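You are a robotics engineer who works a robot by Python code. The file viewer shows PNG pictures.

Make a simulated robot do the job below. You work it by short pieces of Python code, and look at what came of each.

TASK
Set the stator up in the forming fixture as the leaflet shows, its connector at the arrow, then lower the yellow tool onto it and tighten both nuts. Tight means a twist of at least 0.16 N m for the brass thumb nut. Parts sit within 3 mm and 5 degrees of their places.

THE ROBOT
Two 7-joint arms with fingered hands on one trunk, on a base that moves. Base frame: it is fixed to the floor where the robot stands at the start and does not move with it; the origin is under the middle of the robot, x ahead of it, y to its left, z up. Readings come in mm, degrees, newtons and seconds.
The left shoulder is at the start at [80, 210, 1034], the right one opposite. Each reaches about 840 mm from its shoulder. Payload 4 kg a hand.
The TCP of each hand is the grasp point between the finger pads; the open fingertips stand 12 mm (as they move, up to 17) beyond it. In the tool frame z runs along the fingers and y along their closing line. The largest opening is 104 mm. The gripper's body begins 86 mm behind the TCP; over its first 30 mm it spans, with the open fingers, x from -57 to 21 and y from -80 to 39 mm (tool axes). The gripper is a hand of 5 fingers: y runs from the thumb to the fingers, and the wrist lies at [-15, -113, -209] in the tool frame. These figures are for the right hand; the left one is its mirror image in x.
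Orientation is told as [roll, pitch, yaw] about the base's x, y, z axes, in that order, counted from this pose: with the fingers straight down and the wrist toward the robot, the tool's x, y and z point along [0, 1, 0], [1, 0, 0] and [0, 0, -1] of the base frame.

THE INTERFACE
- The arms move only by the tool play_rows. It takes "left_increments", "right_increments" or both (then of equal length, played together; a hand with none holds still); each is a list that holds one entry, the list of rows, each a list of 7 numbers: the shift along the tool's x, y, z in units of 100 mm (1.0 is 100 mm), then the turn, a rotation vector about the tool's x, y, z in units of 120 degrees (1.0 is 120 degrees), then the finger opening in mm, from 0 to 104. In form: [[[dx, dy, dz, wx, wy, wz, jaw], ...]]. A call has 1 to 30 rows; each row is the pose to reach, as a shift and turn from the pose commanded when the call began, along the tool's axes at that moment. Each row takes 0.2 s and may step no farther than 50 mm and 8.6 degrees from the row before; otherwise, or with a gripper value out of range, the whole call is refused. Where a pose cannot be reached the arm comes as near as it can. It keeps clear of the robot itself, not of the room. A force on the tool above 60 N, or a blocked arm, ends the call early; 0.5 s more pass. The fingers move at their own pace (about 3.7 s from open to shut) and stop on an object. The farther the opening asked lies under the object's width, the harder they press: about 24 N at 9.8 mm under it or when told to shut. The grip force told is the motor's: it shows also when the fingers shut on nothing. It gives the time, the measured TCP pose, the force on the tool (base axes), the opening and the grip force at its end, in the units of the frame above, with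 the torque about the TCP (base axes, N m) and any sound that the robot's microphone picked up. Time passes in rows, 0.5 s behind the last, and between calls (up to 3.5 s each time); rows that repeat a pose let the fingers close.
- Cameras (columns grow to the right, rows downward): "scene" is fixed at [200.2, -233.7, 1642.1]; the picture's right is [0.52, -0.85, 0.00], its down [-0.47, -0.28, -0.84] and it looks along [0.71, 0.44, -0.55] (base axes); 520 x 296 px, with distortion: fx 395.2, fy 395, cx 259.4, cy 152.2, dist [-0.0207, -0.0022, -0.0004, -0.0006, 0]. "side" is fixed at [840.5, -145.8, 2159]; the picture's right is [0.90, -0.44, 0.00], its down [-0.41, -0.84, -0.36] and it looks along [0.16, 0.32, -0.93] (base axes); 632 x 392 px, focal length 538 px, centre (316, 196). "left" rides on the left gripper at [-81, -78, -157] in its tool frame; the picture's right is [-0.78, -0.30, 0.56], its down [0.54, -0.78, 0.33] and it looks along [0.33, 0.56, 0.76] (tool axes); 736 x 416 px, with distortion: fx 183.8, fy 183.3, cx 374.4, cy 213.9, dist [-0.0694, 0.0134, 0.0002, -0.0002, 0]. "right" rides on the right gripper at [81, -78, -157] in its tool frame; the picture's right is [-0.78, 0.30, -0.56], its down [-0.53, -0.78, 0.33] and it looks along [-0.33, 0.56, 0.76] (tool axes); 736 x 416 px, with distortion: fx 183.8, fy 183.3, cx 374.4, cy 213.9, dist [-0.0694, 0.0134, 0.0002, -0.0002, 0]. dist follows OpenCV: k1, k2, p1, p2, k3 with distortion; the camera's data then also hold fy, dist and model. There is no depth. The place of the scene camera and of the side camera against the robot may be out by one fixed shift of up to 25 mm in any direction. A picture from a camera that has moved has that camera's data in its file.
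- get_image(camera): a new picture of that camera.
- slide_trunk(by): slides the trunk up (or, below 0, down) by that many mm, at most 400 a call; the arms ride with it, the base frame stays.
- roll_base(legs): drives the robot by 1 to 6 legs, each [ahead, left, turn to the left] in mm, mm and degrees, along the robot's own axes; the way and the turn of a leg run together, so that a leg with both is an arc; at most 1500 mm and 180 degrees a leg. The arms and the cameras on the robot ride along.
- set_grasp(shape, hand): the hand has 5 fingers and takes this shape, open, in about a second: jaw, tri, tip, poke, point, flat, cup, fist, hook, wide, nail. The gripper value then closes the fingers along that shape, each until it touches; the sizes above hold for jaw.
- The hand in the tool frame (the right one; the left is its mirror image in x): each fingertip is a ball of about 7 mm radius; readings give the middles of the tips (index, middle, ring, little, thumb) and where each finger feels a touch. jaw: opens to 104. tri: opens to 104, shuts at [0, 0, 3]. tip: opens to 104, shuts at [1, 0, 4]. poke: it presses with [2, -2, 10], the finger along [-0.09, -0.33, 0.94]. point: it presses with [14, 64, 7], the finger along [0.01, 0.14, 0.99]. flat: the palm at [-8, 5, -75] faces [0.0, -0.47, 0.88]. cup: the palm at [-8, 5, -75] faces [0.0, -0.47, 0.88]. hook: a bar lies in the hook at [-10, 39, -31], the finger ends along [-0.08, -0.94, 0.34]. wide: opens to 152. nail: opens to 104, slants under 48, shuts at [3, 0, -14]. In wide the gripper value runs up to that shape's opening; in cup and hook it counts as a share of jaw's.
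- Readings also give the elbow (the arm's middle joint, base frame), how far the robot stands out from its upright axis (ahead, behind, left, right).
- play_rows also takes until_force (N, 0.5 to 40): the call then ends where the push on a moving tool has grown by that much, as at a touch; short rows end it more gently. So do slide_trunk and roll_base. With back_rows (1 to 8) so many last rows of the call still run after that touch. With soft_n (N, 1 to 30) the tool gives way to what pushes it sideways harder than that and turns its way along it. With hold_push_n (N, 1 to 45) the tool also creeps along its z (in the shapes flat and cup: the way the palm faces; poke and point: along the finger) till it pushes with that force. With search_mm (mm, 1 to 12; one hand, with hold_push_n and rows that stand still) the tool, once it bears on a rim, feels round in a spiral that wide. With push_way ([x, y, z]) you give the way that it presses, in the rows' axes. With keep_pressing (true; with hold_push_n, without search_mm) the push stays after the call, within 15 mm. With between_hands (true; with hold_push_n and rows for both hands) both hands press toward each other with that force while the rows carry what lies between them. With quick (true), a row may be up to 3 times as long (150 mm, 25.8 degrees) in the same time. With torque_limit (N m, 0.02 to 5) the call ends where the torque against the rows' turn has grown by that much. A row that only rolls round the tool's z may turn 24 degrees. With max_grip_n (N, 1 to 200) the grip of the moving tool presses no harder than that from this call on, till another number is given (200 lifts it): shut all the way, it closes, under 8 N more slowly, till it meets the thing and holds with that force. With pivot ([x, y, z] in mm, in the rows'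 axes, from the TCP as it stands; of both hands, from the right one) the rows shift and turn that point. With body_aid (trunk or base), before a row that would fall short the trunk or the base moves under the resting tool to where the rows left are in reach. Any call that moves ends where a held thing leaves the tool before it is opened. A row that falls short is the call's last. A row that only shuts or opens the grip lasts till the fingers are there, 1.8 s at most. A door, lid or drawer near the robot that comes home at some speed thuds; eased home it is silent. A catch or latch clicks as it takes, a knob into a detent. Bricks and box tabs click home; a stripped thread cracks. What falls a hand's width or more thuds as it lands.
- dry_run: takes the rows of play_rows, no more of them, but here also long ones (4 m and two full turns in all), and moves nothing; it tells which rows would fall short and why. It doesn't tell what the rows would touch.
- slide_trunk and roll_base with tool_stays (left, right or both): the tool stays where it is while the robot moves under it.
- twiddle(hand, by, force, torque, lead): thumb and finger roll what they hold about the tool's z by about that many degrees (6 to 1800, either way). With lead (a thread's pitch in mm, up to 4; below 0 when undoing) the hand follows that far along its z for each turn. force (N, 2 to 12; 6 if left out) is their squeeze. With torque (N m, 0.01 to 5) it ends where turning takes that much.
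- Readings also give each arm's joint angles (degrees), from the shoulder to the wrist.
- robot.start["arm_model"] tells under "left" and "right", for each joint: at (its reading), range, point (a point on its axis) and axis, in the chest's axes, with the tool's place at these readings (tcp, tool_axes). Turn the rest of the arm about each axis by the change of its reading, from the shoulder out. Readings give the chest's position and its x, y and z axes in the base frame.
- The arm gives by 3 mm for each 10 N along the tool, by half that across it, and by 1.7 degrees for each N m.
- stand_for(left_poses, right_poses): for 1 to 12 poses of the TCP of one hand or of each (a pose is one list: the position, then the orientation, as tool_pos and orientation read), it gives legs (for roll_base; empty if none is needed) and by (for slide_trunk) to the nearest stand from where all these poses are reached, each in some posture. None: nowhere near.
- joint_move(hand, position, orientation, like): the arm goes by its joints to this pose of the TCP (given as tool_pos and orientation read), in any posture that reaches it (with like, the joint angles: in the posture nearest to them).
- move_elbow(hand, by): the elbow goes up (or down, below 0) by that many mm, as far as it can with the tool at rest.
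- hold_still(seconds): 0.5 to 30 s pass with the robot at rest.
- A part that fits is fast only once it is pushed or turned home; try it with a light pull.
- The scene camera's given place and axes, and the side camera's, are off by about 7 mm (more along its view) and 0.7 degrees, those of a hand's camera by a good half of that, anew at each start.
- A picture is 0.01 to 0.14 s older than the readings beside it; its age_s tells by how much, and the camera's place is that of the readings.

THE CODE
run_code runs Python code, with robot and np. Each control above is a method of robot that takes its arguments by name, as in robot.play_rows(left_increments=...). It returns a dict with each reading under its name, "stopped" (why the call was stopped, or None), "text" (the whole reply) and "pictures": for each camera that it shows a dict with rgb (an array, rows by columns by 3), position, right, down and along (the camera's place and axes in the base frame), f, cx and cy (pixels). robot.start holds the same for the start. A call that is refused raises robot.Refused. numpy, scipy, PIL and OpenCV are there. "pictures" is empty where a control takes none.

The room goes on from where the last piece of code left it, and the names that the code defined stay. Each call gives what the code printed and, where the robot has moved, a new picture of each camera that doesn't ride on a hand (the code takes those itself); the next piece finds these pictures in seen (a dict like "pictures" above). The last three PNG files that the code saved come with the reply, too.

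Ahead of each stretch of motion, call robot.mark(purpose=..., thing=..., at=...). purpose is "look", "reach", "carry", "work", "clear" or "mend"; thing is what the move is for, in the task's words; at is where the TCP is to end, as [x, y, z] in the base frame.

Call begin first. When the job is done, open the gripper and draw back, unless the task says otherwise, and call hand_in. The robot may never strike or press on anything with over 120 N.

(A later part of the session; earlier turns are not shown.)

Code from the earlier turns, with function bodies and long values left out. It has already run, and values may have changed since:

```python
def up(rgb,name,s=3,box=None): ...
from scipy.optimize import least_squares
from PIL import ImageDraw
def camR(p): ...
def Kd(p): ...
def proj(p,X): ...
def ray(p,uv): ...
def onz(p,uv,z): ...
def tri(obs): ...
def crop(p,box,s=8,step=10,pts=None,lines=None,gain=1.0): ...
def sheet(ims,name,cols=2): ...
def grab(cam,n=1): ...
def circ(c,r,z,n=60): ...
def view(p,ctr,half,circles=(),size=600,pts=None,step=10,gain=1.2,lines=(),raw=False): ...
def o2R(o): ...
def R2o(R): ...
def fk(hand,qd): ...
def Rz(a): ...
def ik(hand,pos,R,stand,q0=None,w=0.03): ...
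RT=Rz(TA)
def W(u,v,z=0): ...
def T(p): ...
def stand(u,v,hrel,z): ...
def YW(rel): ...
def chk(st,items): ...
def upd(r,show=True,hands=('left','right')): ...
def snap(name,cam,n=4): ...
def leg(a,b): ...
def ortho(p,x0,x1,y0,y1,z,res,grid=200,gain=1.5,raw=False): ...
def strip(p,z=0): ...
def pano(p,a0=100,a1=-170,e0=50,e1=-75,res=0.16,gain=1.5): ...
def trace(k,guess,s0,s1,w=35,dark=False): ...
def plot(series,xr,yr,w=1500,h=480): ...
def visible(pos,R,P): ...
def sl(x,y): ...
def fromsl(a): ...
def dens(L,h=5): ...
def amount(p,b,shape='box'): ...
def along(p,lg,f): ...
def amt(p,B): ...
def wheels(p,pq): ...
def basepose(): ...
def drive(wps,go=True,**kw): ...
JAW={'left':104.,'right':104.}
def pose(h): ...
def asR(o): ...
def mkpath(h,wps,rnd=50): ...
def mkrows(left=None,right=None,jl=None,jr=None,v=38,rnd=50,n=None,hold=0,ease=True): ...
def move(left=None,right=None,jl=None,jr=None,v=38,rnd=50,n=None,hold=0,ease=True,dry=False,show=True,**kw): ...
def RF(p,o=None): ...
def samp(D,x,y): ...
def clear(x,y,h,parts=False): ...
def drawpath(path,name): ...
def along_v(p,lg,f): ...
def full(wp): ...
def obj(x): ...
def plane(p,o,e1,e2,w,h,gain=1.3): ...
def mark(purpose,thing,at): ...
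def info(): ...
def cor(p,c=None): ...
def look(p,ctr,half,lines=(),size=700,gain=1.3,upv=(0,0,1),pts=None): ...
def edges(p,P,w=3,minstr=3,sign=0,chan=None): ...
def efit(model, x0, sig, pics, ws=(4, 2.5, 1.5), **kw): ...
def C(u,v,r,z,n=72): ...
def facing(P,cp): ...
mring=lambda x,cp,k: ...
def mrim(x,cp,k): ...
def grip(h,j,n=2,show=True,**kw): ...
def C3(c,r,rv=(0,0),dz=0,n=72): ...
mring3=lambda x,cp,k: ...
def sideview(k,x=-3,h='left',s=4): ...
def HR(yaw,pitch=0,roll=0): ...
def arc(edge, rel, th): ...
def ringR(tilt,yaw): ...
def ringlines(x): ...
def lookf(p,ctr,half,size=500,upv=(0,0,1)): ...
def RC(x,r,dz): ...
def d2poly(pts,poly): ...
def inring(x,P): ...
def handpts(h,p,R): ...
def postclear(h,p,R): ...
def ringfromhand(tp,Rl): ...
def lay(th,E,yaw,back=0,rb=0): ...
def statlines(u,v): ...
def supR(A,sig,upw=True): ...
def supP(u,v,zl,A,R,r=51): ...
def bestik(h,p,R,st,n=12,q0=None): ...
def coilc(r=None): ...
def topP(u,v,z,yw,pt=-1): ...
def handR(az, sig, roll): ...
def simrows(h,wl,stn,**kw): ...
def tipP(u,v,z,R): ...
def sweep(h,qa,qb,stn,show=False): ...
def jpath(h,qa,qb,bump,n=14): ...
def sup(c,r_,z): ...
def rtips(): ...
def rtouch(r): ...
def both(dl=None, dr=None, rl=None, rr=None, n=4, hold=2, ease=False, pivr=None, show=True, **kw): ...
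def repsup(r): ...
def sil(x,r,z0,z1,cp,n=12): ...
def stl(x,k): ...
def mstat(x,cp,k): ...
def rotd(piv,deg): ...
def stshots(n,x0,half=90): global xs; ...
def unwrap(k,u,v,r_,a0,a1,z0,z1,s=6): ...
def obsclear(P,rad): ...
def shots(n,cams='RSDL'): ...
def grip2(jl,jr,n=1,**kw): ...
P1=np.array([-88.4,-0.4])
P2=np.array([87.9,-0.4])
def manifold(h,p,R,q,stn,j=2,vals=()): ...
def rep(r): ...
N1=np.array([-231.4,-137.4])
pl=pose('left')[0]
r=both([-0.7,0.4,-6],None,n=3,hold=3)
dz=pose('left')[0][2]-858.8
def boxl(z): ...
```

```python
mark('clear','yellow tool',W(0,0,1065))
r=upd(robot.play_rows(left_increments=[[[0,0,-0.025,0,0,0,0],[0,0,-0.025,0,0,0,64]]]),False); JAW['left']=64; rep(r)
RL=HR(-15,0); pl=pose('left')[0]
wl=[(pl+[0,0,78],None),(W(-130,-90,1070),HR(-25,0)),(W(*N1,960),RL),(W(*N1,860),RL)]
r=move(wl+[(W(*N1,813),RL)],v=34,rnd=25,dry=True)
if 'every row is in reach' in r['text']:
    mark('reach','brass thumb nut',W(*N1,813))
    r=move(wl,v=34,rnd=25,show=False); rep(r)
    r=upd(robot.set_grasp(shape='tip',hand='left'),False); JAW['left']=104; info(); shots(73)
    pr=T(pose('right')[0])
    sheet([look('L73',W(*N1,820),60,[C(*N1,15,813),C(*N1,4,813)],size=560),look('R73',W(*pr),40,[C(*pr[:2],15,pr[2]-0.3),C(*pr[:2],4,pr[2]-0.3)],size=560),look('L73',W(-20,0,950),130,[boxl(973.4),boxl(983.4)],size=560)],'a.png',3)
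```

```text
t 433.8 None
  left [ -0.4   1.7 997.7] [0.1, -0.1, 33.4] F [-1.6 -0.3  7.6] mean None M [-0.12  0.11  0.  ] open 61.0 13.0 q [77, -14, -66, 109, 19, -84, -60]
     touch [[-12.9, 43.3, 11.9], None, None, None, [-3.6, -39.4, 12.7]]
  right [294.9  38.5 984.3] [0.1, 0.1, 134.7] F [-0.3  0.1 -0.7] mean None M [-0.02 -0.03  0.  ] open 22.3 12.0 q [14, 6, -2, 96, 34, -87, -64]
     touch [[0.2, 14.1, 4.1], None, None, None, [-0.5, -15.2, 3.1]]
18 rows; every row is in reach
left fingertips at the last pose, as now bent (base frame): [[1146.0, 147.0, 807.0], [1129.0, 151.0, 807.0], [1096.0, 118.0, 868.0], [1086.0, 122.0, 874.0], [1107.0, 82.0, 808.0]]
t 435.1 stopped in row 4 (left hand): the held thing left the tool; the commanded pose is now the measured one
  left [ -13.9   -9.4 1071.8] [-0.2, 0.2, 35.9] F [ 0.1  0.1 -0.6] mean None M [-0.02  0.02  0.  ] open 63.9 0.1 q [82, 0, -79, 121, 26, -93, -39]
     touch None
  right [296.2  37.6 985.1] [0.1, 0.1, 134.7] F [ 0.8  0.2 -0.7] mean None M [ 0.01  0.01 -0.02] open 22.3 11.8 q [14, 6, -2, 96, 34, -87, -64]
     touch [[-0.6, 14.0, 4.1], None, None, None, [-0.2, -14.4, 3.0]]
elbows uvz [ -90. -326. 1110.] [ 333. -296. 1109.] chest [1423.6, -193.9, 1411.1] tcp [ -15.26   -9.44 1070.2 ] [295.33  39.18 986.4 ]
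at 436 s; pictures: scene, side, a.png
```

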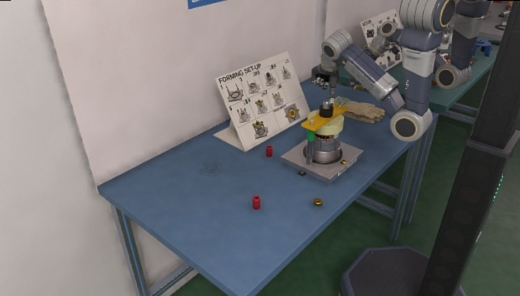

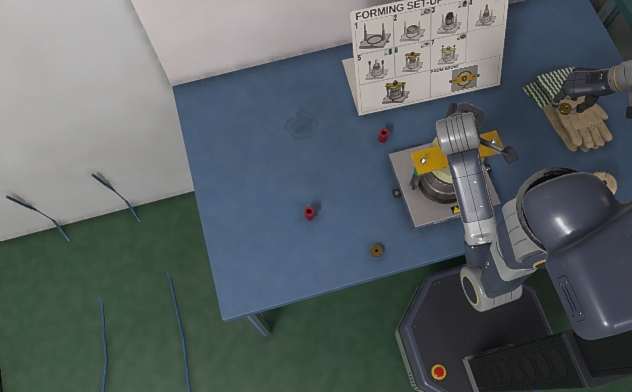

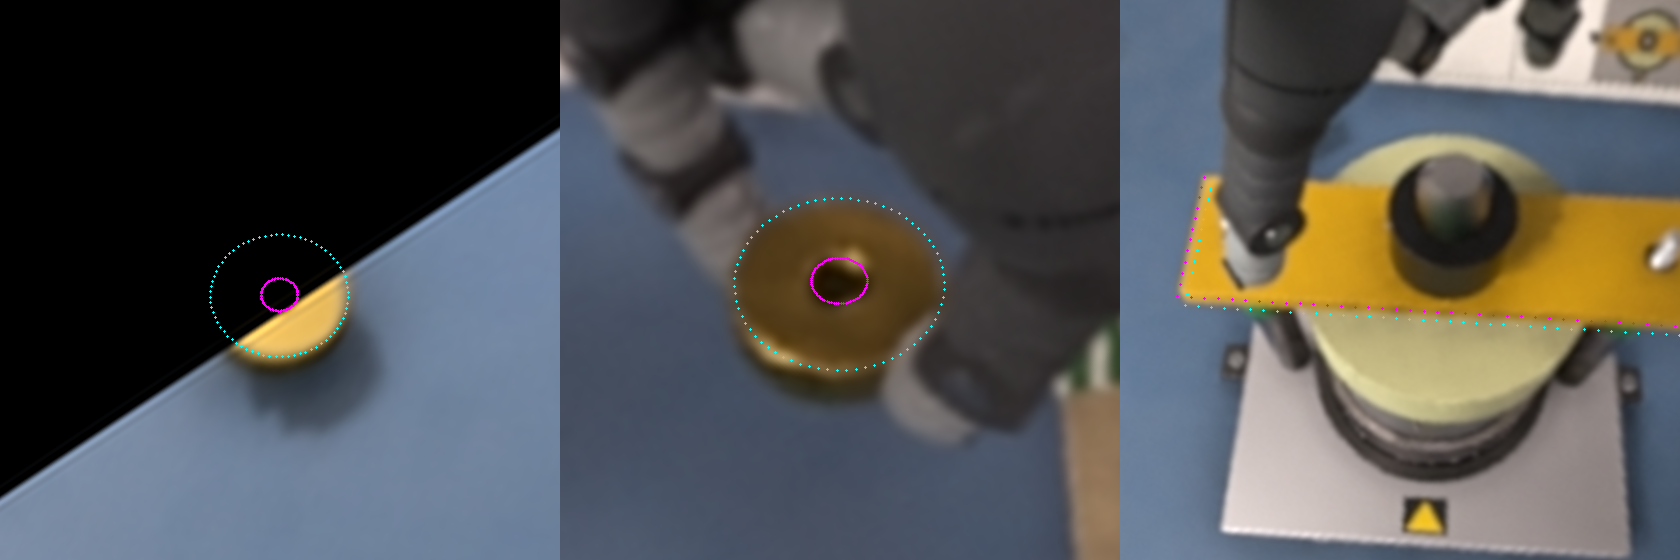

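```python
RR=HR(40,0)
wl=[(W(-130,-95,1068),HR(-28,0)),(W(*N1,960),RL),(W(*N1,850),RL)]; wr=[(W(200,15,1035),HR(48,0)),(W(*P2,1038),RR),(W(*P2,1024),RR)]
r=move(left=wl,right=wr,jl=48,v=32,rnd=25,show=False); rep(r)
if not r['stopped']:
    pn=W(*N1,812.8)+RL@[0.3,0,0]
    r=move([(pn+[0,0,22],RL),(pn,RL)],v=11,rnd=6,show=False); rep(r); print(r['left_fingertips']); shots(74)
    pr=T(pose('right')[0])
    sheet([look('L74',W(*N1,815),50,[C(*N1,15,813),C(*N1,4,813)],size=420,pts=[pose('left')[0]])]+[look(k,W(*P2,1010),40,[C(*P2,15,pr[2]-0.3),C(*P2,4,pr[2]-0.3),C(*P2,4,1002),C(*P2,6.7,984)],size=420) for k in('R74','S74','D74')],'a.png',4)
```

```text
t 440.1 None
  left [-230.7 -135.6  850.8] [0.1, 0.1, 64.9] F [-0.5  0.2 -0.3] mean None M [-0.02 -0.01 -0.03] open 47.1 0.1 q [85, -16, -10, 89, 36, -76, -99]
     touch None
  right [  87.9   -1.5 1022.7] [-0.1, 0.1, 120.1] F [ 0.5 -0.3 -1. ] mean None M [ 0.   -0.01  0.02] open 22.3 12.4 q [-12, 5, -24, 106, 4, -73, -4]
     touch [[-0.6, 13.8, 4.1], None, None, None, [0.6, -15.1, 3.3]]
t 441.7 None
  left [-231.3 -136.3  812.5] [0.0, 0.1, 64.9] F [ 0.2 -0.5  0.6] mean None M [-0.    0.01  0.  ] open 47.1 0.1 q [84, -13, -9, 80, 37, -71, -104]
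     touch None
  right [  87.8   -1.6 1022.7] [-0.1, 0.1, 120.1] F [ 0.   0.5 -0.6] mean None M [ 0.01 -0.03 -0.01] open 22.3 12.0 q [-12, 5, -24, 106, 4, -73, -4]
     touch [[-0.2, 13.6, 4.2], None, None, None, [1.0, -15.1, 3.3]]
[[-0.1, 30.4, 4.2], [8.7, -3.7, -47.8], [24.5, -6.7, -55.9], [36.2, -8.0, -61.8], [-0.4, -31.9, 3.0]]
at 442 s; pictures: scene, side, a.png
```

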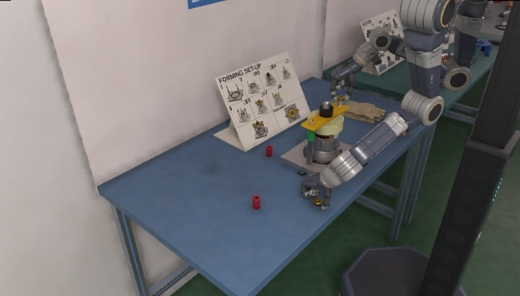

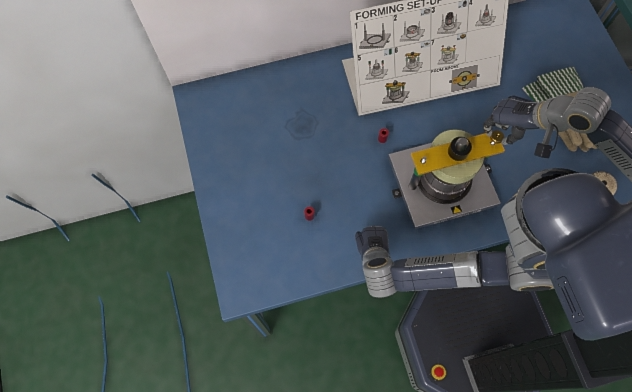

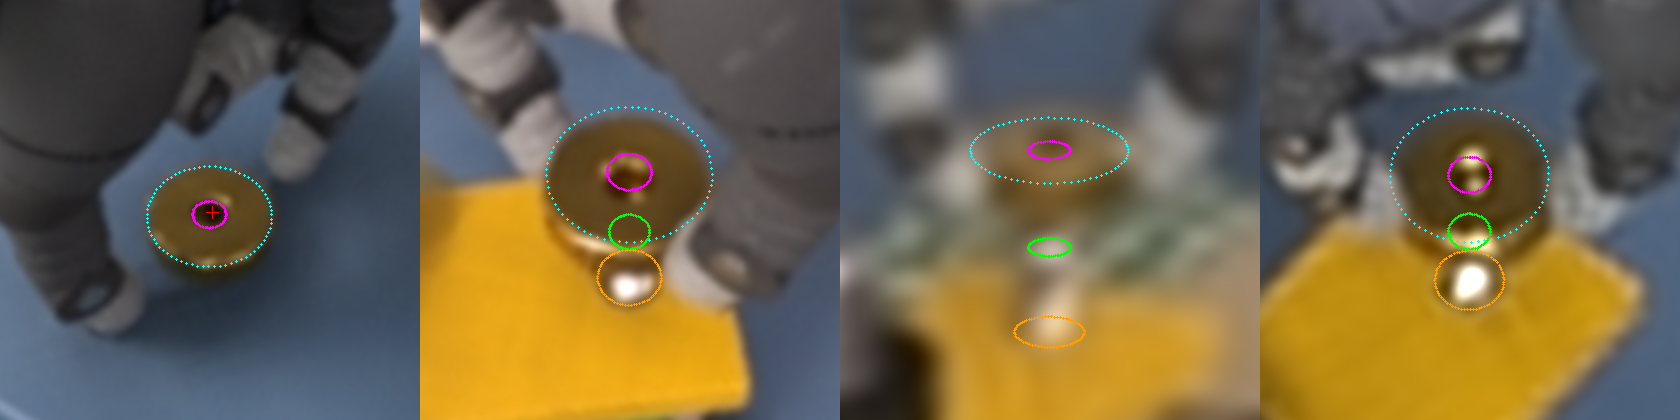

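```python
r=grip('left',0,n=2,show=False,max_grip_n=12); rep(r)
if r['left_opening']>20:
    mark('carry','brass thumb nuts',W(*P1,1015))
    RL=HR(-30,0)
    wl=[(W(-226,-133,965),HR(-18,0)),(W(-150,-60,1042),HR(-25,0)),(W(*P1,1040),RL),(W(*P1,1023),RL)]
    r=move(wl,v=28,rnd=22,show=False); rep(r); info(); shots(75)
def nutview(n,half=35,size=420):
    ims=[]
    for h,P in(('left',P1),('right',P2)):
        z=pose(h)[0][2]
        ims+=[look(cam+str(n),W(*P,1006),half,[C(*P,15,z),C(*P,4,1002),C(*P,6.7,984)],size=size) for cam in 'LRSD']
    sheet(ims,'a.png',4)
nutview(75)
```

```text
t 443.6 None
  left [-231.2 -136.4  812.5] [0.1, 0.1, 64.9] F [ 0.  -0.8 -0.4] mean [ 0.  -0.1  0. ] M [-0.03  0.01  0.01] open 23.7 12.2 q [84, -13, -9, 80, 37, -71, -104]
     touch [[-0.3, 12.8, 3.9], None, None, None, [-1.2, -15.3, 2.9]]
  right [  87.8   -1.6 1022.7] [-0.1, 0.1, 120.1] F [-0.8 -0.7 -0.7] mean [ 0.   0.  -0.6] M [ 0.01  0.03 -0.03] open 22.3 12.4 q [-12, 5, -24, 106, 4, -73, -4]
     touch [[0.3, 14.2, 4.1], None, None, None, [0.0, -15.4, 2.3]]
t 447.5 None
  left [ -89.7   -2.1 1024.8] [-0.3, -0.4, 50.0] F [ 0.1 -0.5 -0.3] mean None M [-0.02 -0.   -0.04] open 23.1 11.6 q [68, -9, -45, 116, 24, -86, -51]
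     touch [[1.5, 13.4, 3.5], None, None, None, [-0.1, -16.1, 3.4]]
  right [  88.1   -1.7 1022.7] [0.0, 0.1, 120.1] F [ 0.   0.  -0.6] mean None M [-0.02 -0.02  0.01] open 22.3 11.2 q [-12, 5, -24, 106, 4, -73, -4]
     touch [[-0.1, 14.1, 3.9], None, None, None, [1.2, -14.8, 3.5]]
elbows uvz [ -37. -347. 1119.] [ 338. -300. 1109.] chest [1423.7, -194.0, 1411.0] tcp [ -89.7    -2.08 1024.8 ] [  88.09   -1.7  1022.7 ]
at 447 s; pictures: scene, side, a.png
```

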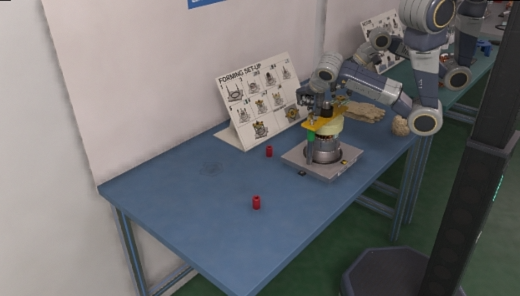

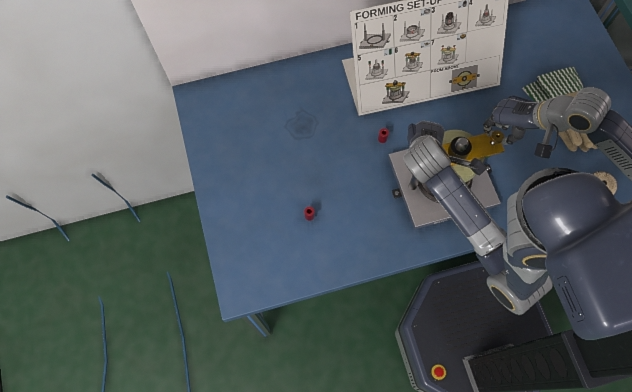

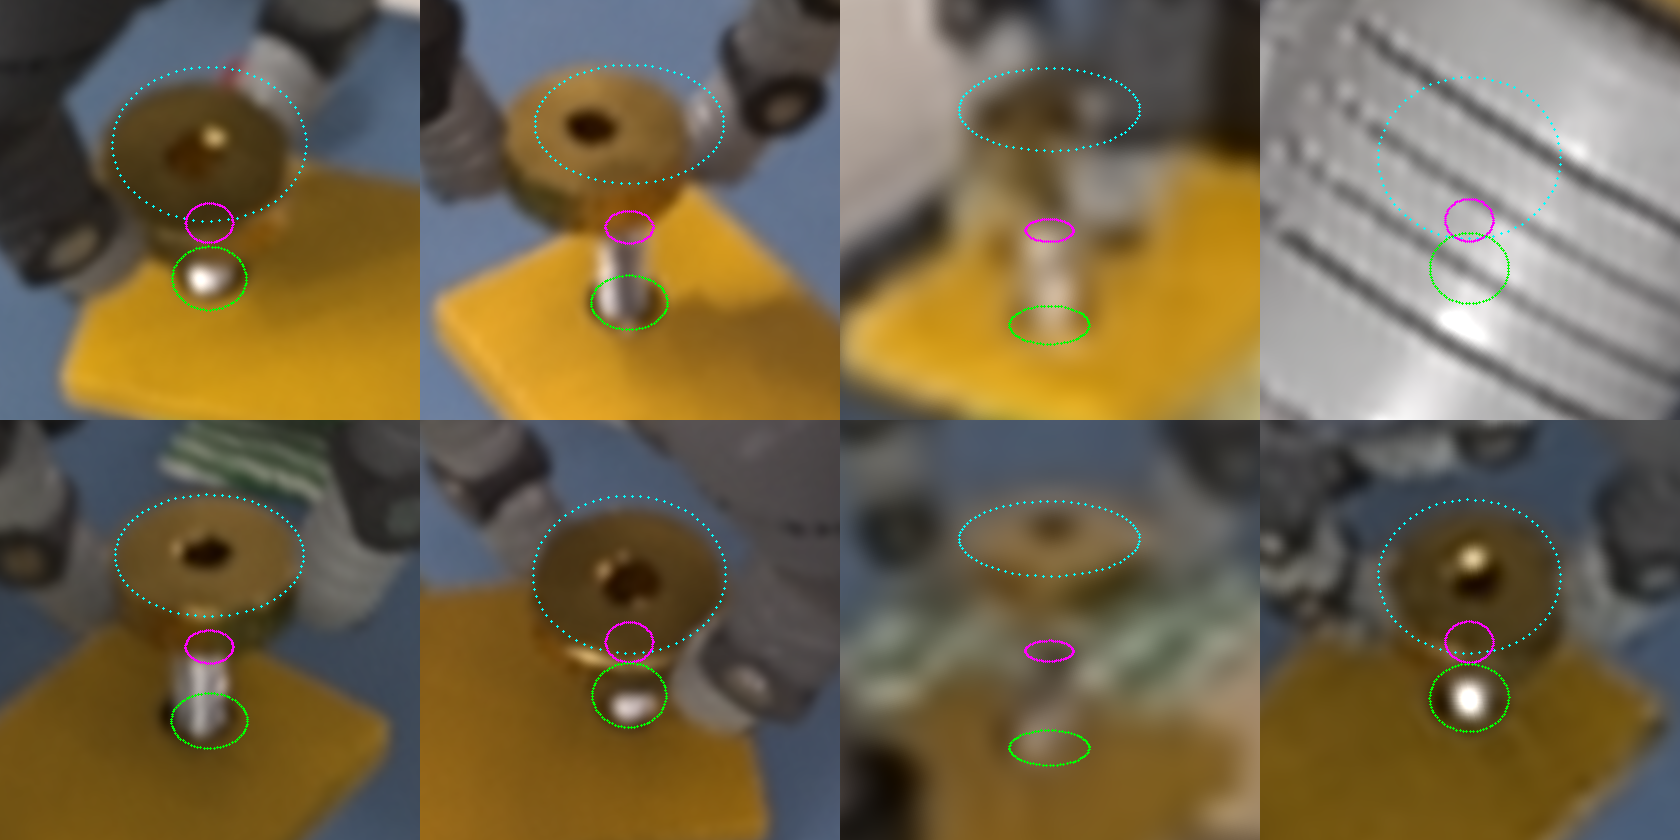

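```python
def big(n,P,zc,half=24,cams='LR',lines=(),gain=1.7): return [look(cam+str(n),W(*P,zc),half,lines,size=720,gain=gain) for cam in cams]
def grid(im):
    dr=ImageDraw.Draw(im)
    for x in range(0,720,60):
        for y in range(0,720,60): dr.ellipse([x-1,y-1,x+1,y+1],fill='cyan')
    return im
sheet([grid(i) for i in big(75,P1,1012,27)+big(75,P2,1012,27)],'a.png',2)
```

```text
at 447 s; pictures: a.png
```

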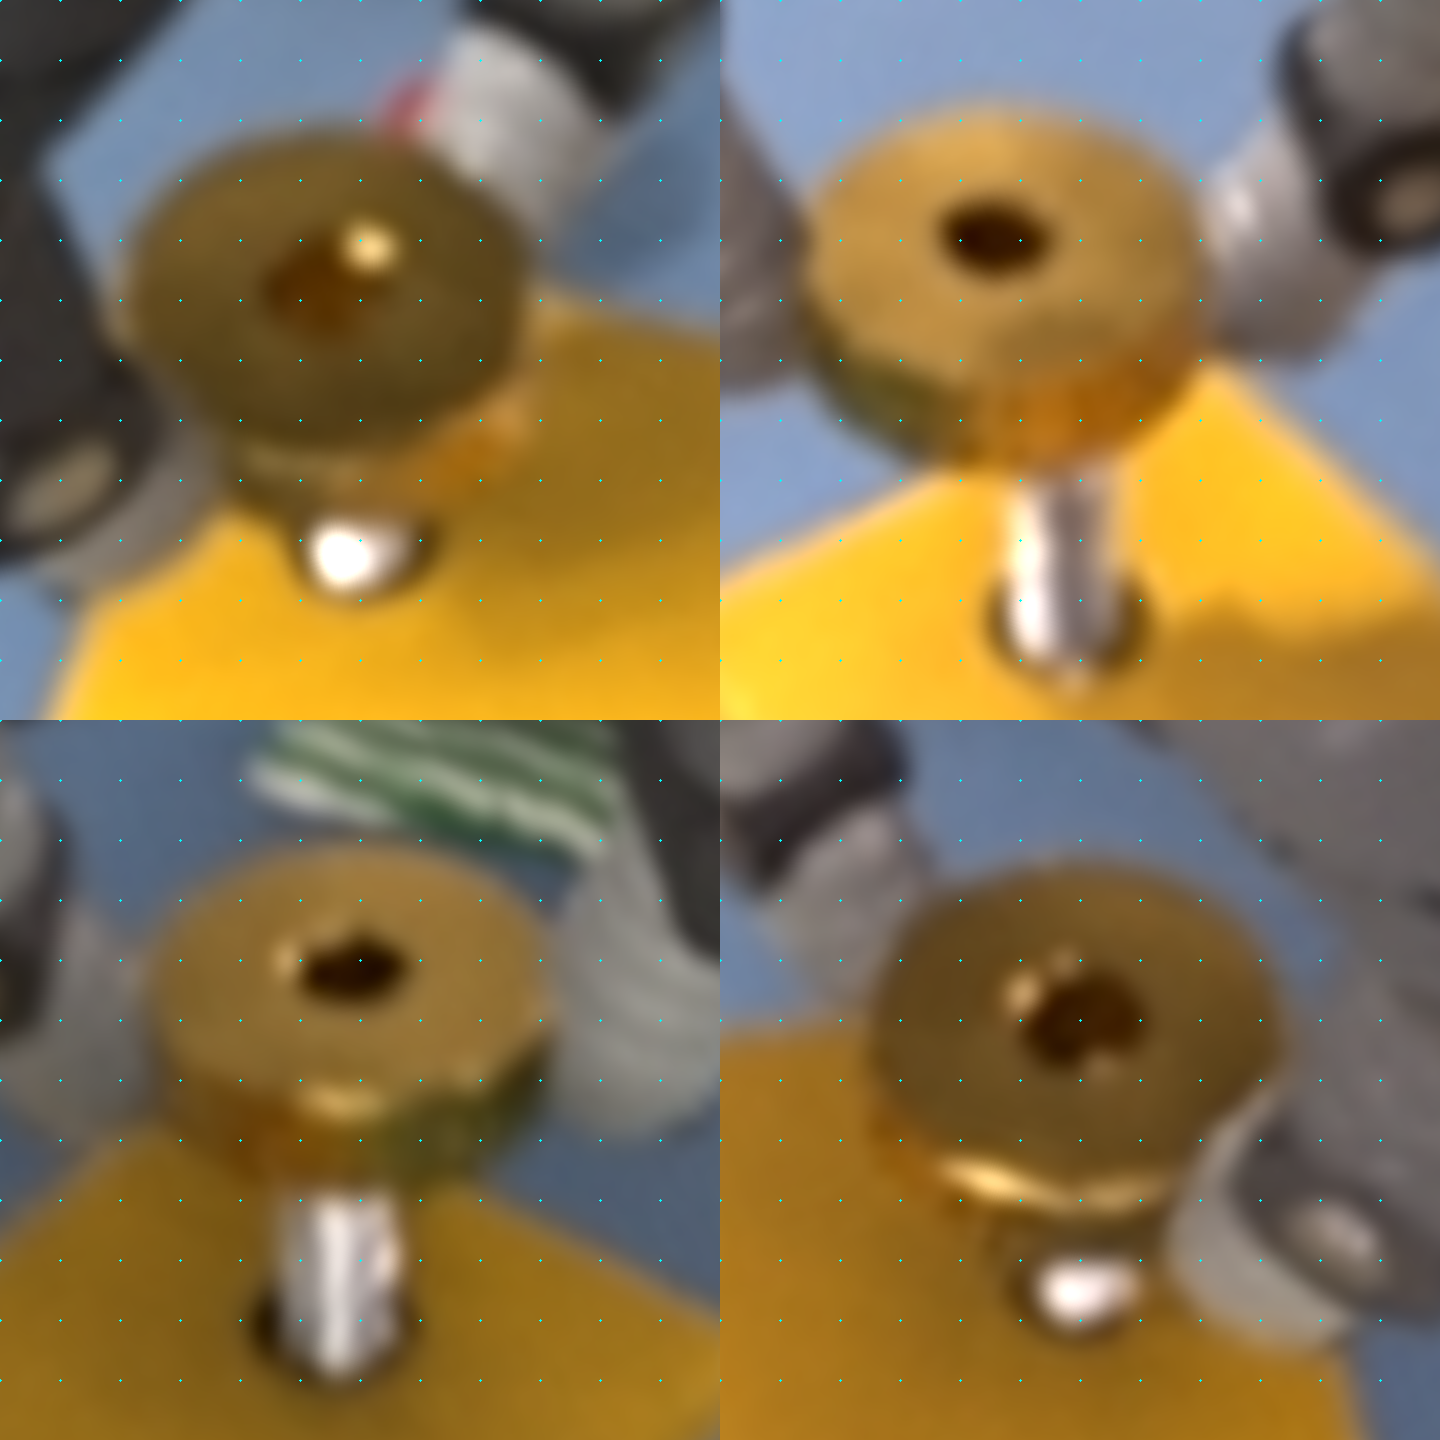

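```python
def nutfit(n,P,data,z0,zc=1012,half=27):
    fs={cam:lookf(cam+str(n),W(*P,zc),half,720) for cam in data}
    def f(x):
        out=[]
        for cam,(pts,hole,ref) in data.items():
            b=np.array(ref)-fs[cam](W(*P,984))[0]
            out+= [d2poly(np.array(pts)-b,fs[cam](C3(x[:3],x[3],x[4:6]))), (fs[cam](W(*x[:3]))[0]+b-hole)*2]
        return np.concatenate(out)
    s=least_squares(f,[*P,z0,14.5,0,0]); print('offset',(s.x[:2]-P).round(1),'z',s.x[2].round(1),'r',s.x[3].round(1),'tilt',s.x[4:].round(1),'rms',np.sqrt((s.fun**2).mean()).round(1)); return s.x
xl=nutfit(75,P1,{'L':([(122,300),(150,220),(230,150),(330,127),(430,155),(530,270),(500,380),(340,455),(230,425)],(328,285),(360,533)),'R':([(85,250),(130,155),(280,102),(420,145),(488,255),(420,350),(290,388),(150,350)],(278,237),(346,625))},1025)
xr=nutfit(75,P2,{'L':([(147,260),(220,155),(355,118),(500,165),(553,255),(480,355),(340,385),(200,345)],(350,247),(337,610)),'R':([(150,310),(210,180),(370,138),(510,195),(565,310),(430,475),(350,480),(250,452)],(362,298),(364,555))},1022)
```

```text
offset [-0.9 -5.2] z 1025.6 r 14.2 tilt [0.3 6. ] rms 5.7
offset [-0.5 -1.6] z 1023.5 r 14.9 tilt [0.6 0.9] rms 3.0
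at 447 s; pictures: none, as the robot has not moved
```

```python
CMDR={h:pose(h)[1] for h in('left','right')}
r=both([1.3,4.6,-4],[0.4,1.2,-2],rl=[-2,-3.5,0],pivr=[0,0,0],n=2,hold=0,show=False)
r=both(None,[0,0,-12],pivr=[0,0,0],n=12,hold=0,until_force=2.5); shots(76)
sheet([grid(i) for i in big(76,P1,1012,27)+big(76,P2,1012,27)],'a.png',2)
```

```text
t 451.0 None
  left [ -88.     1.4 1020.8] [-4.1, -0.3, 49.9] F [-0.2  0.3 -0.4] mean None M [0.02 0.01 0.03] open 23.6 11.6 q [68, -5, -45, 112, 28, -88, -48]
     touch [[0.3, 12.8, 2.7], None, None, None, [-1.1, -16.1, 3.0]]
  right [  88.7   -0.9 1007.9] [0.0, 0.1, 120.1] F [-0.6 -0.6 -1.3] mean None M [0.03 0.06 0.01] open 22.5 12.4 q [-11, 4, -24, 104, 4, -70, -5]
     touch [[-0.1, 14.0, 4.1], None, None, None, [0.6, -14.3, 2.5]]
at 451 s; pictures: scene, side, a.png
```

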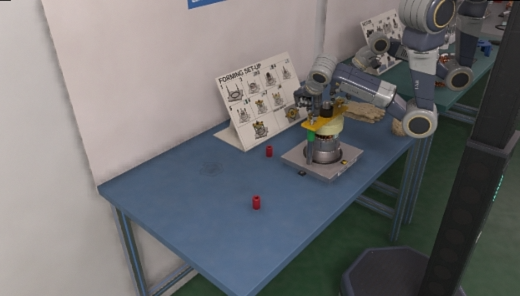

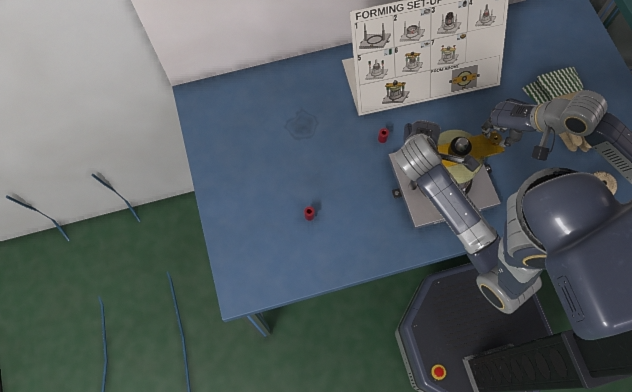

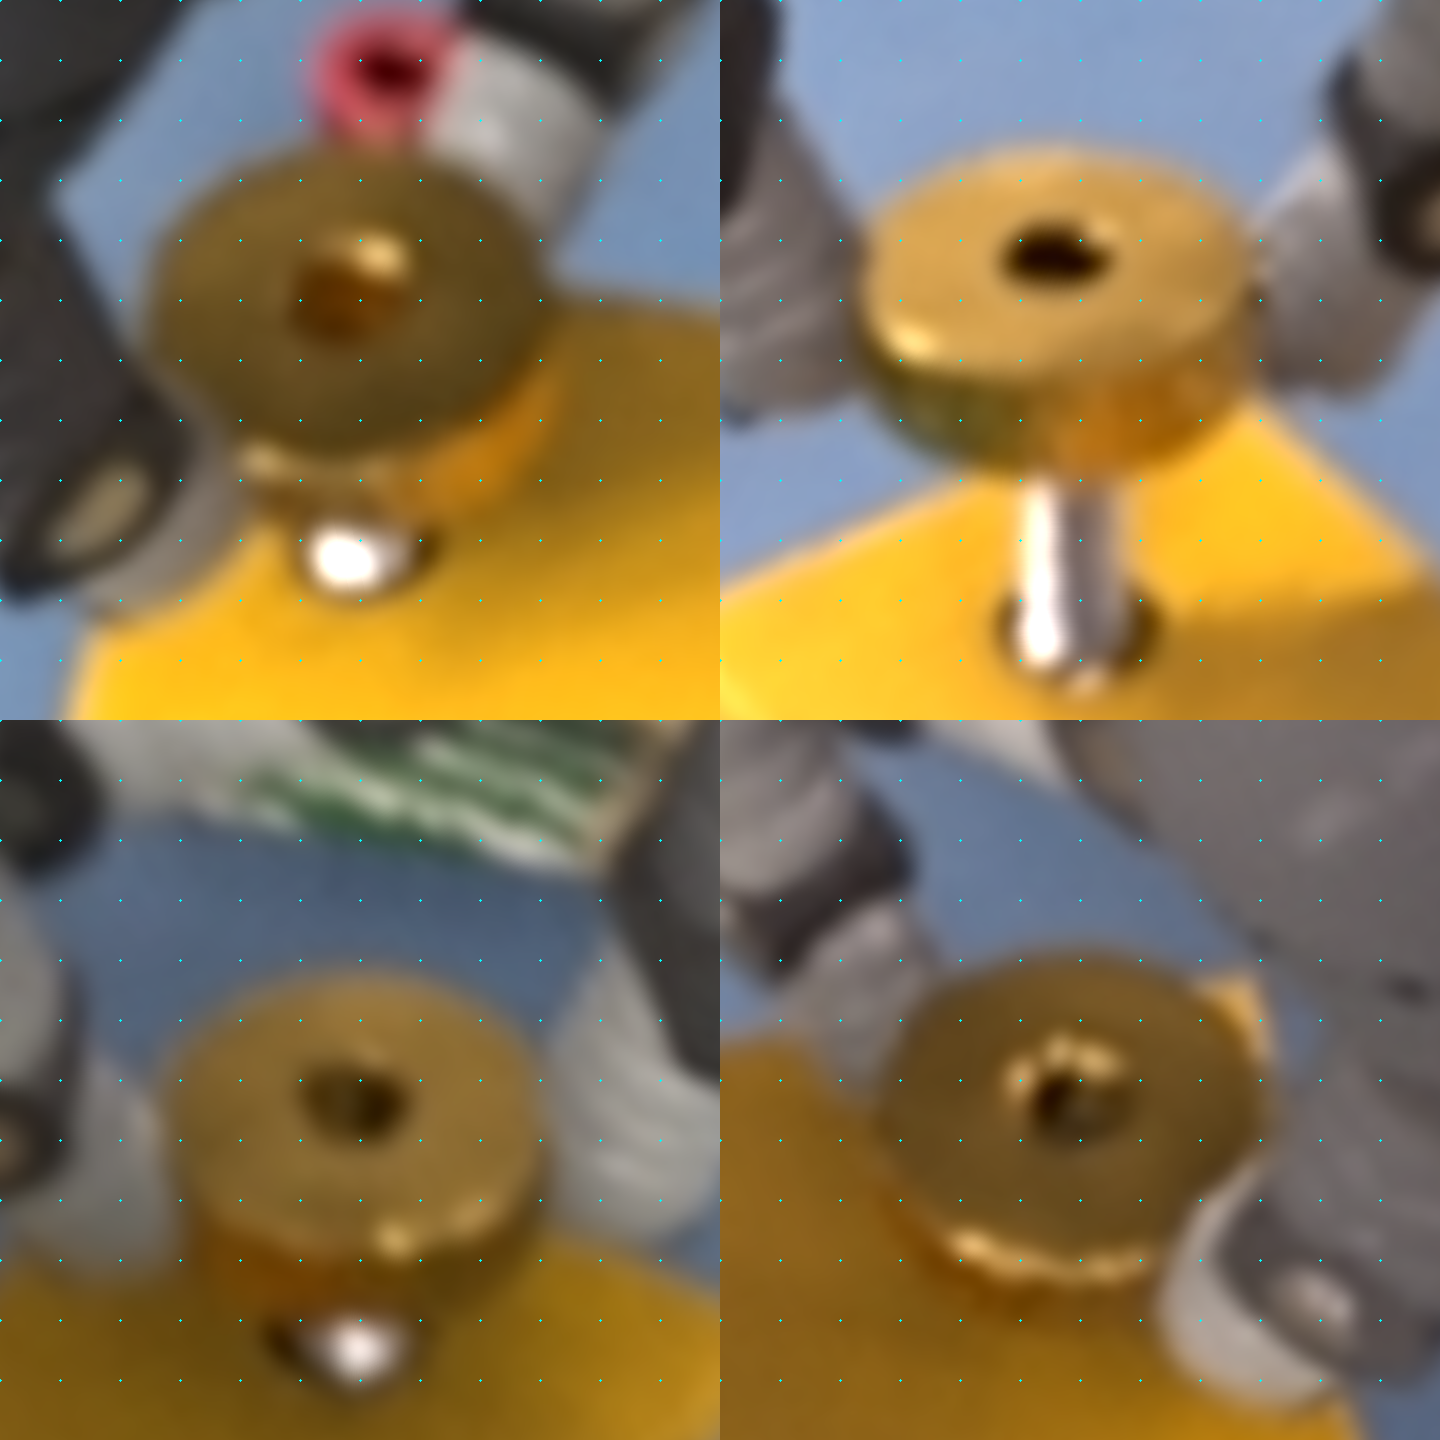

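```python
r=both(None,[0,0,-9],pivr=[0,0,0],n=9,hold=0,until_force=2.5)
r=both([0.6,1.1,-3],None,n=1,hold=0,show=False)
r=both([0,0,-18],None,n=14,hold=0,until_force=2.5); shots(77)
sheet([grid(i) for i in big(77,P1,1000,27)+big(77,P2,1000,27)],'a.png',2)
```

```text
t 452.7 stopped in row 6 (right hand): the force on the tool changed by as much as was asked; the commanded pose now lies on the row's line, as far along as the tool got
  left [ -87.8    1.5 1020.8] [-4.1, -0.3, 49.9] F [-0.  -0.5  0.1] mean None M [0.05 0.04 0.02] open 23.6 11.6 q [68, -5, -45, 112, 28, -88, -48]
     touch [[0.7, 12.3, 4.3], None, None, None, [-1.8, -16.3, 2.5]]
  right [  89.6    0.2 1004.7] [-0.1, 0.1, 120.1] F [ 0.9  1.5 -2.4] mean None M [0.   0.   0.01] open 22.5 12.2 q [-11, 3, -24, 103, 4, -69, -5]
     touch [[0.6, 15.1, 4.1], None, None, None, [0.1, -14.4, 2.6]]
t 456.2 stopped in row 13 (left hand): the force on the tool changed by as much as was asked; the commanded pose now lies on the row's line, as far along as the tool got
  left [ -88.6    2.7 1003.5] [-4.2, -0.2, 49.9] F [-2.  -1.1  0.1] mean None M [ 0.02 -0.03  0.  ] open 23.1 12.1 q [68, -7, -44, 110, 27, -85, -51]
     touch [[0.2, 13.1, 3.6], None, None, None, [-1.4, -15.2, 2.6]]
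  right [  89.4   -0.  1004.7] [-0.1, 0.1, 120.1] F [ 0.5  1.7 -1.8] mean None M [0.02 0.02 0.  ] open 22.5 11.9 q [-11, 3, -24, 103, 4, -69, -5]
     touch [[-0.2, 13.5, 4.1], None, None, None, [0.8, -15.0, 3.1]]
at 456 s; pictures: scene, side, a.png
```

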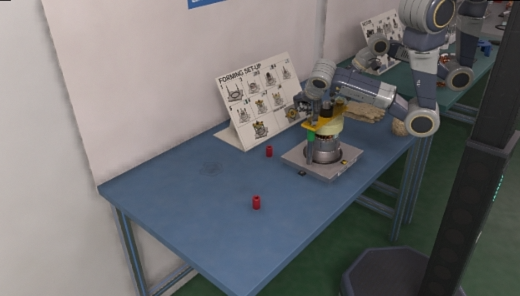

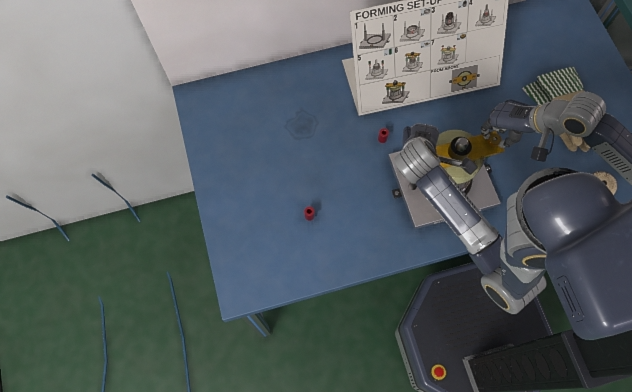

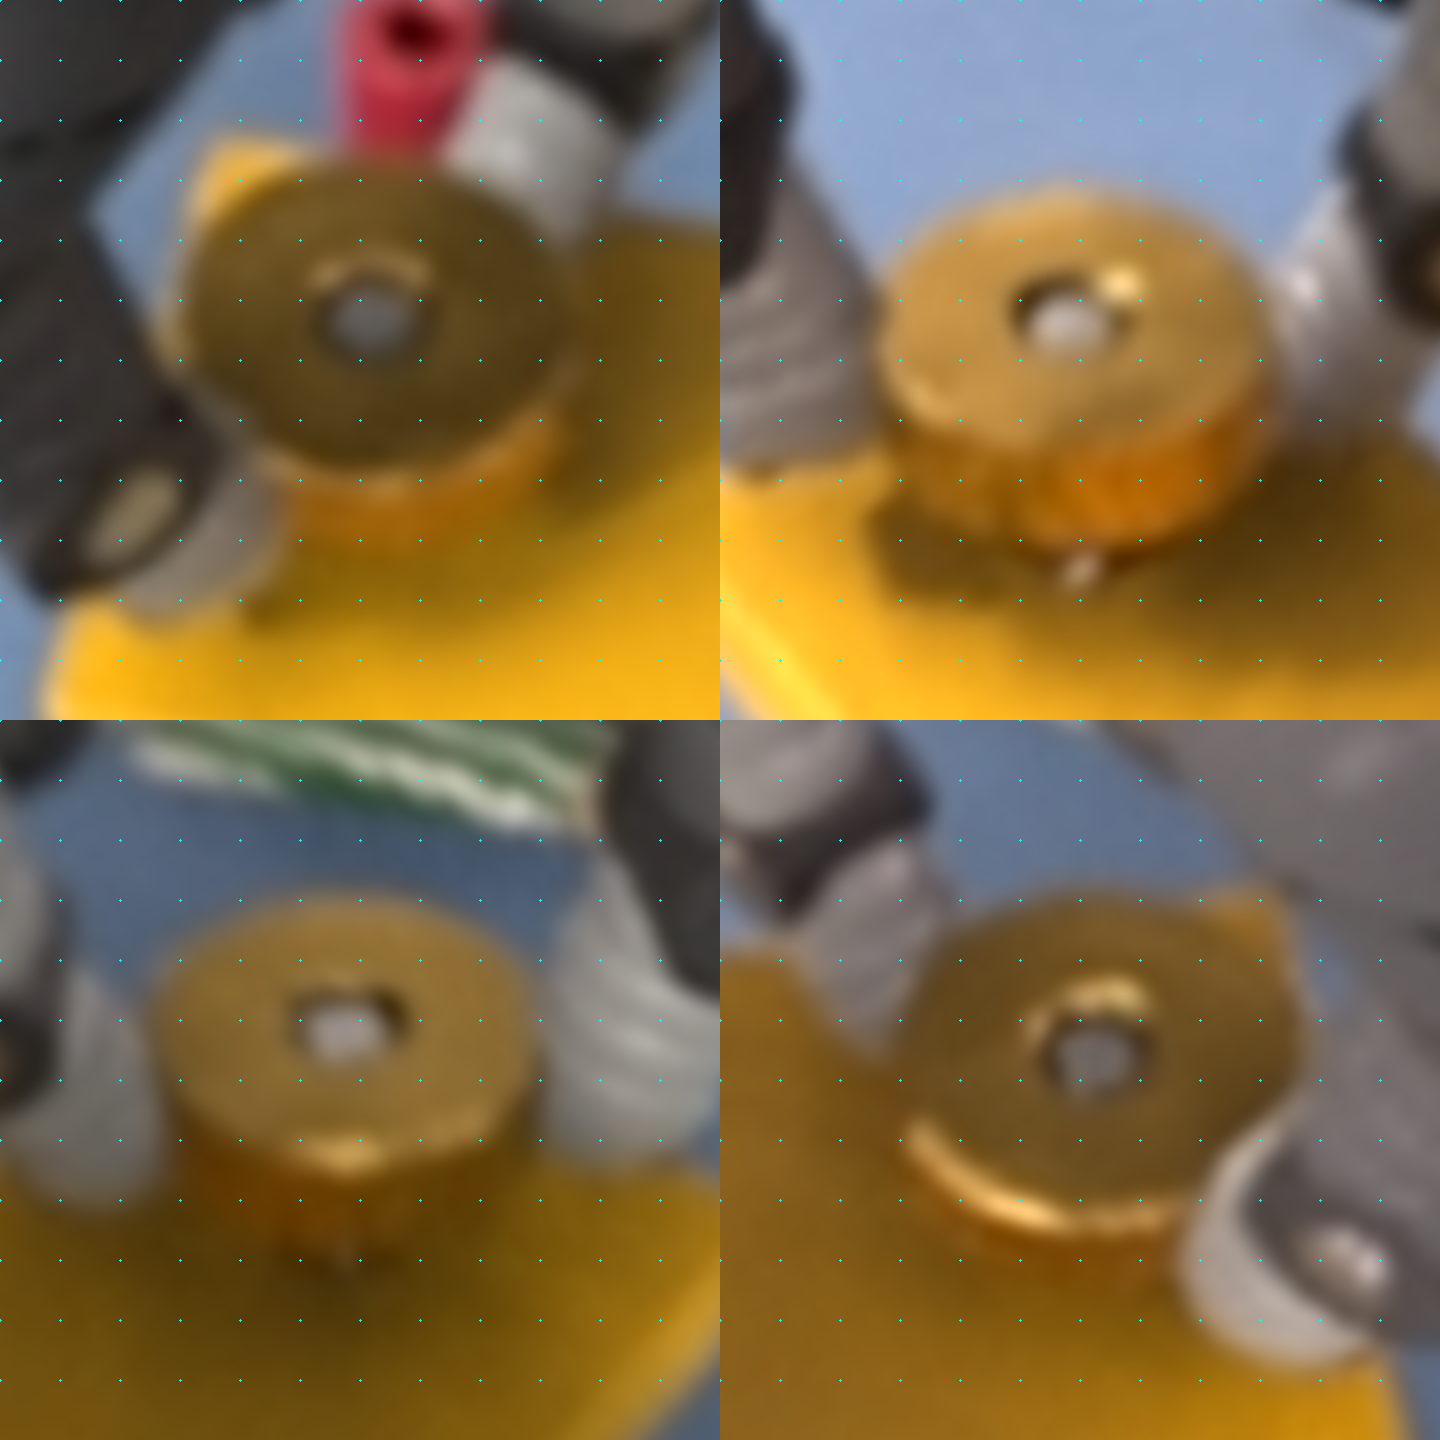

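```python
mark('work','brass thumb nuts',W(*P2,999))
r=both([-0.9,-0.9,0],[0,0.3,-0.6],rl=[2.1,3.6,0],pivr=[0,0,0],n=2,hold=0,max_grip_n=200)
r=robot.twiddle(hand='right',by=360,force=6,torque=0.21,lead=1.25); upd(r,False); rep(r)
def extra(r): print([l for l in r['text'].split('\n') if not l.startswith(('left_','right_','time_s','trunk','robot x','stands','chest','left joints','right joints'))])
extra(r); print(r['right_fingertips']); shots(78)
sheet([grid(i) for i in big(78,P2,1000,27)],'a.png',2)
```

```text
t 457.2 None
  left [ -87.7    1.2 1004.3] [-0.2, -0.1, 49.8] F [ 1.6 -0.1 -1.3] mean None M [ 0.03 -0.04 -0.06] open 19.9 24.1 q [67, -10, -44, 112, 23, -82, -53]
     touch [[0.2, 14.1, 3.7], None, None, None, [-1.4, -15.3, 3.0]]
  right [  89.6    0.1 1004.3] [0.0, 0.1, 120.1] F [ 0.9 -0.5  0.4] mean None M [0.02 0.03 0.01] open 20.9 23.9 q [-11, 3, -24, 103, 4, -69, -5]
     touch [[0.1, 14.8, 4.3], None, None, None, [0.8, -14.2, 3.4]]
t 475.7 None
  left [ -88.3    1.4 1004.4] [-0.2, -0.1, 49.8] F [ 0.8  1.9 -1.1] mean None M [ 0.04 -0.06 -0.05] open 19.6 23.3 q [67, -10, -44, 112, 23, -82, -54]
     touch [[0.7, 14.4, 3.9], None, None, None, [-2.4, -15.4, 2.5]]
  right [  88.2   -1.2 1002.2] [0.0, 0.1, 120.1] F [0.2 0.6 0.1] mean None M [0.01 0.03 0.  ] open 29.1 0.0 q [-11, 3, -24, 103, 4, -69, -5]
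     touch None
['stops so far: 11', 'fingers rolled: 358.0', 'strokes: 9']
[[6.6, 22.5, 3.3], [-8.4, -3.0, -51.7], [-24.5, -5.9, -57.5], [-36.3, -6.5, -65.6], [-7.6, -21.9, 2.4]]
at 476 s; pictures: scene, side, a.png
```

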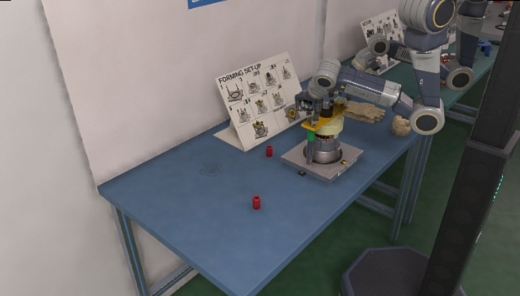

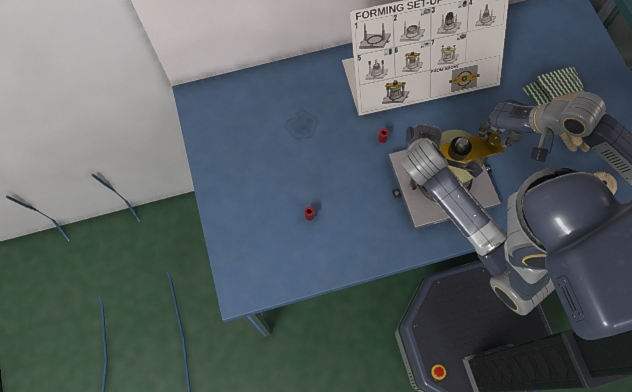

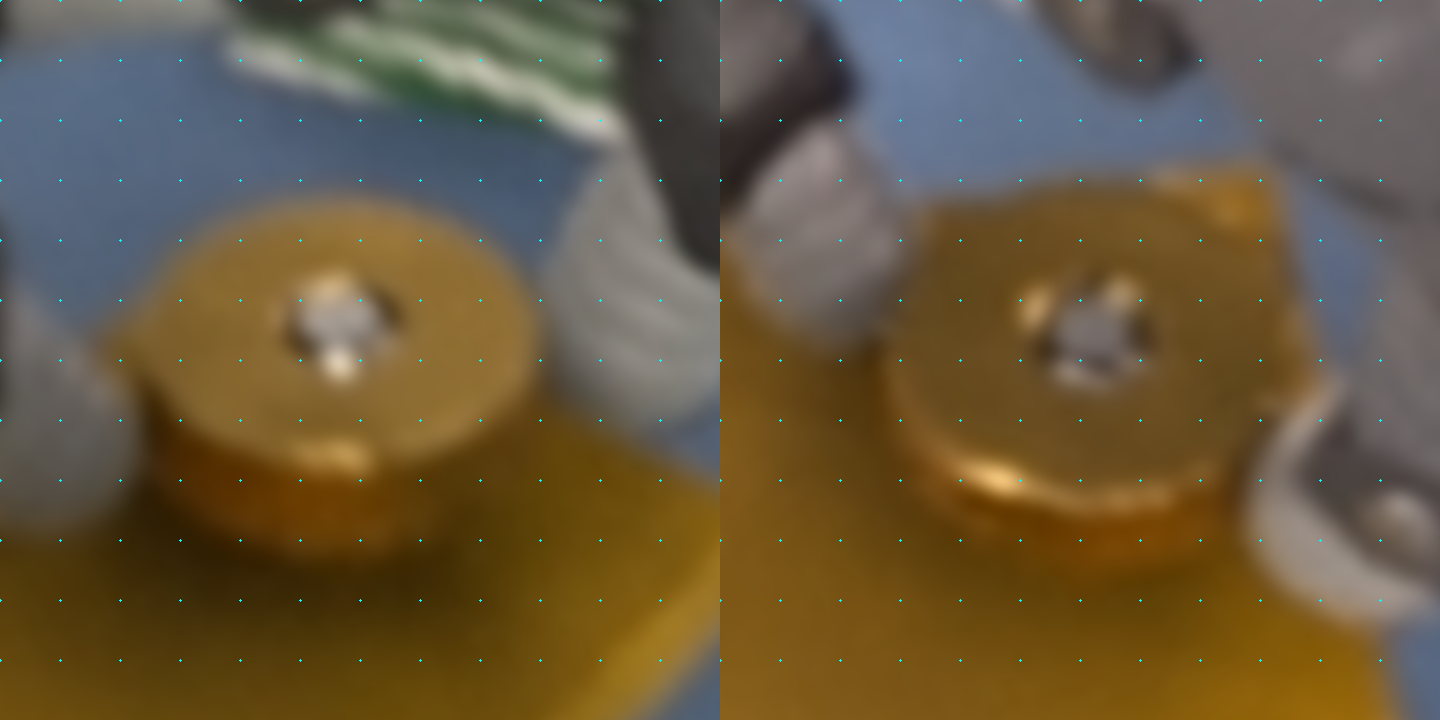

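```python
r=robot.twiddle(hand='right',by=1080,force=8,torque=0.21,lead=1.6); upd(r,False); rep(r)
extra(r); print(r['right_fingertips']); shots(79)
sheet([grid(i) for i in big(79,P2,1000,27)],'a.png',2)
```

```text
t 566.1 the twist at the wrist rose to the torque asked for
  left [ -87.7    1.3 1004.5] [-0.2, -0.2, 50.0] F [ 3.3 -0.6 -0.9] mean [ 2.6  0.9 -1. ] M [ 0.   -0.01  0.  ] open 19.1 23.7 q [67, -10, -44, 112, 23, -83, -54]
     touch [[0.4, 13.9, 3.5], None, None, None, [-0.6, -14.9, 2.5]]
  right [ 85.  -12.  997.9] [0.9, 0.9, -130.7] F [0.4 0.8 0.1] mean [-0.4 -0.2  0.3] M [-0.01 -0.    0.02] open 61.2 0.1 q [-12, 37, -28, 63, 51, -109, -105]
     touch None
['stops so far: 11', 'fingers rolled: 1027.0', 'strokes: 24', 'stopped: the twist at the wrist rose to the torque asked for']
[[-0.7, 35.8, 3.8], [-9.0, -3.3, -48.1], [-24.6, -7.4, -56.6], [-37.2, -9.2, -61.3], [0.2, -37.3, 2.7]]
at 566 s; pictures: scene, side, a.png
```

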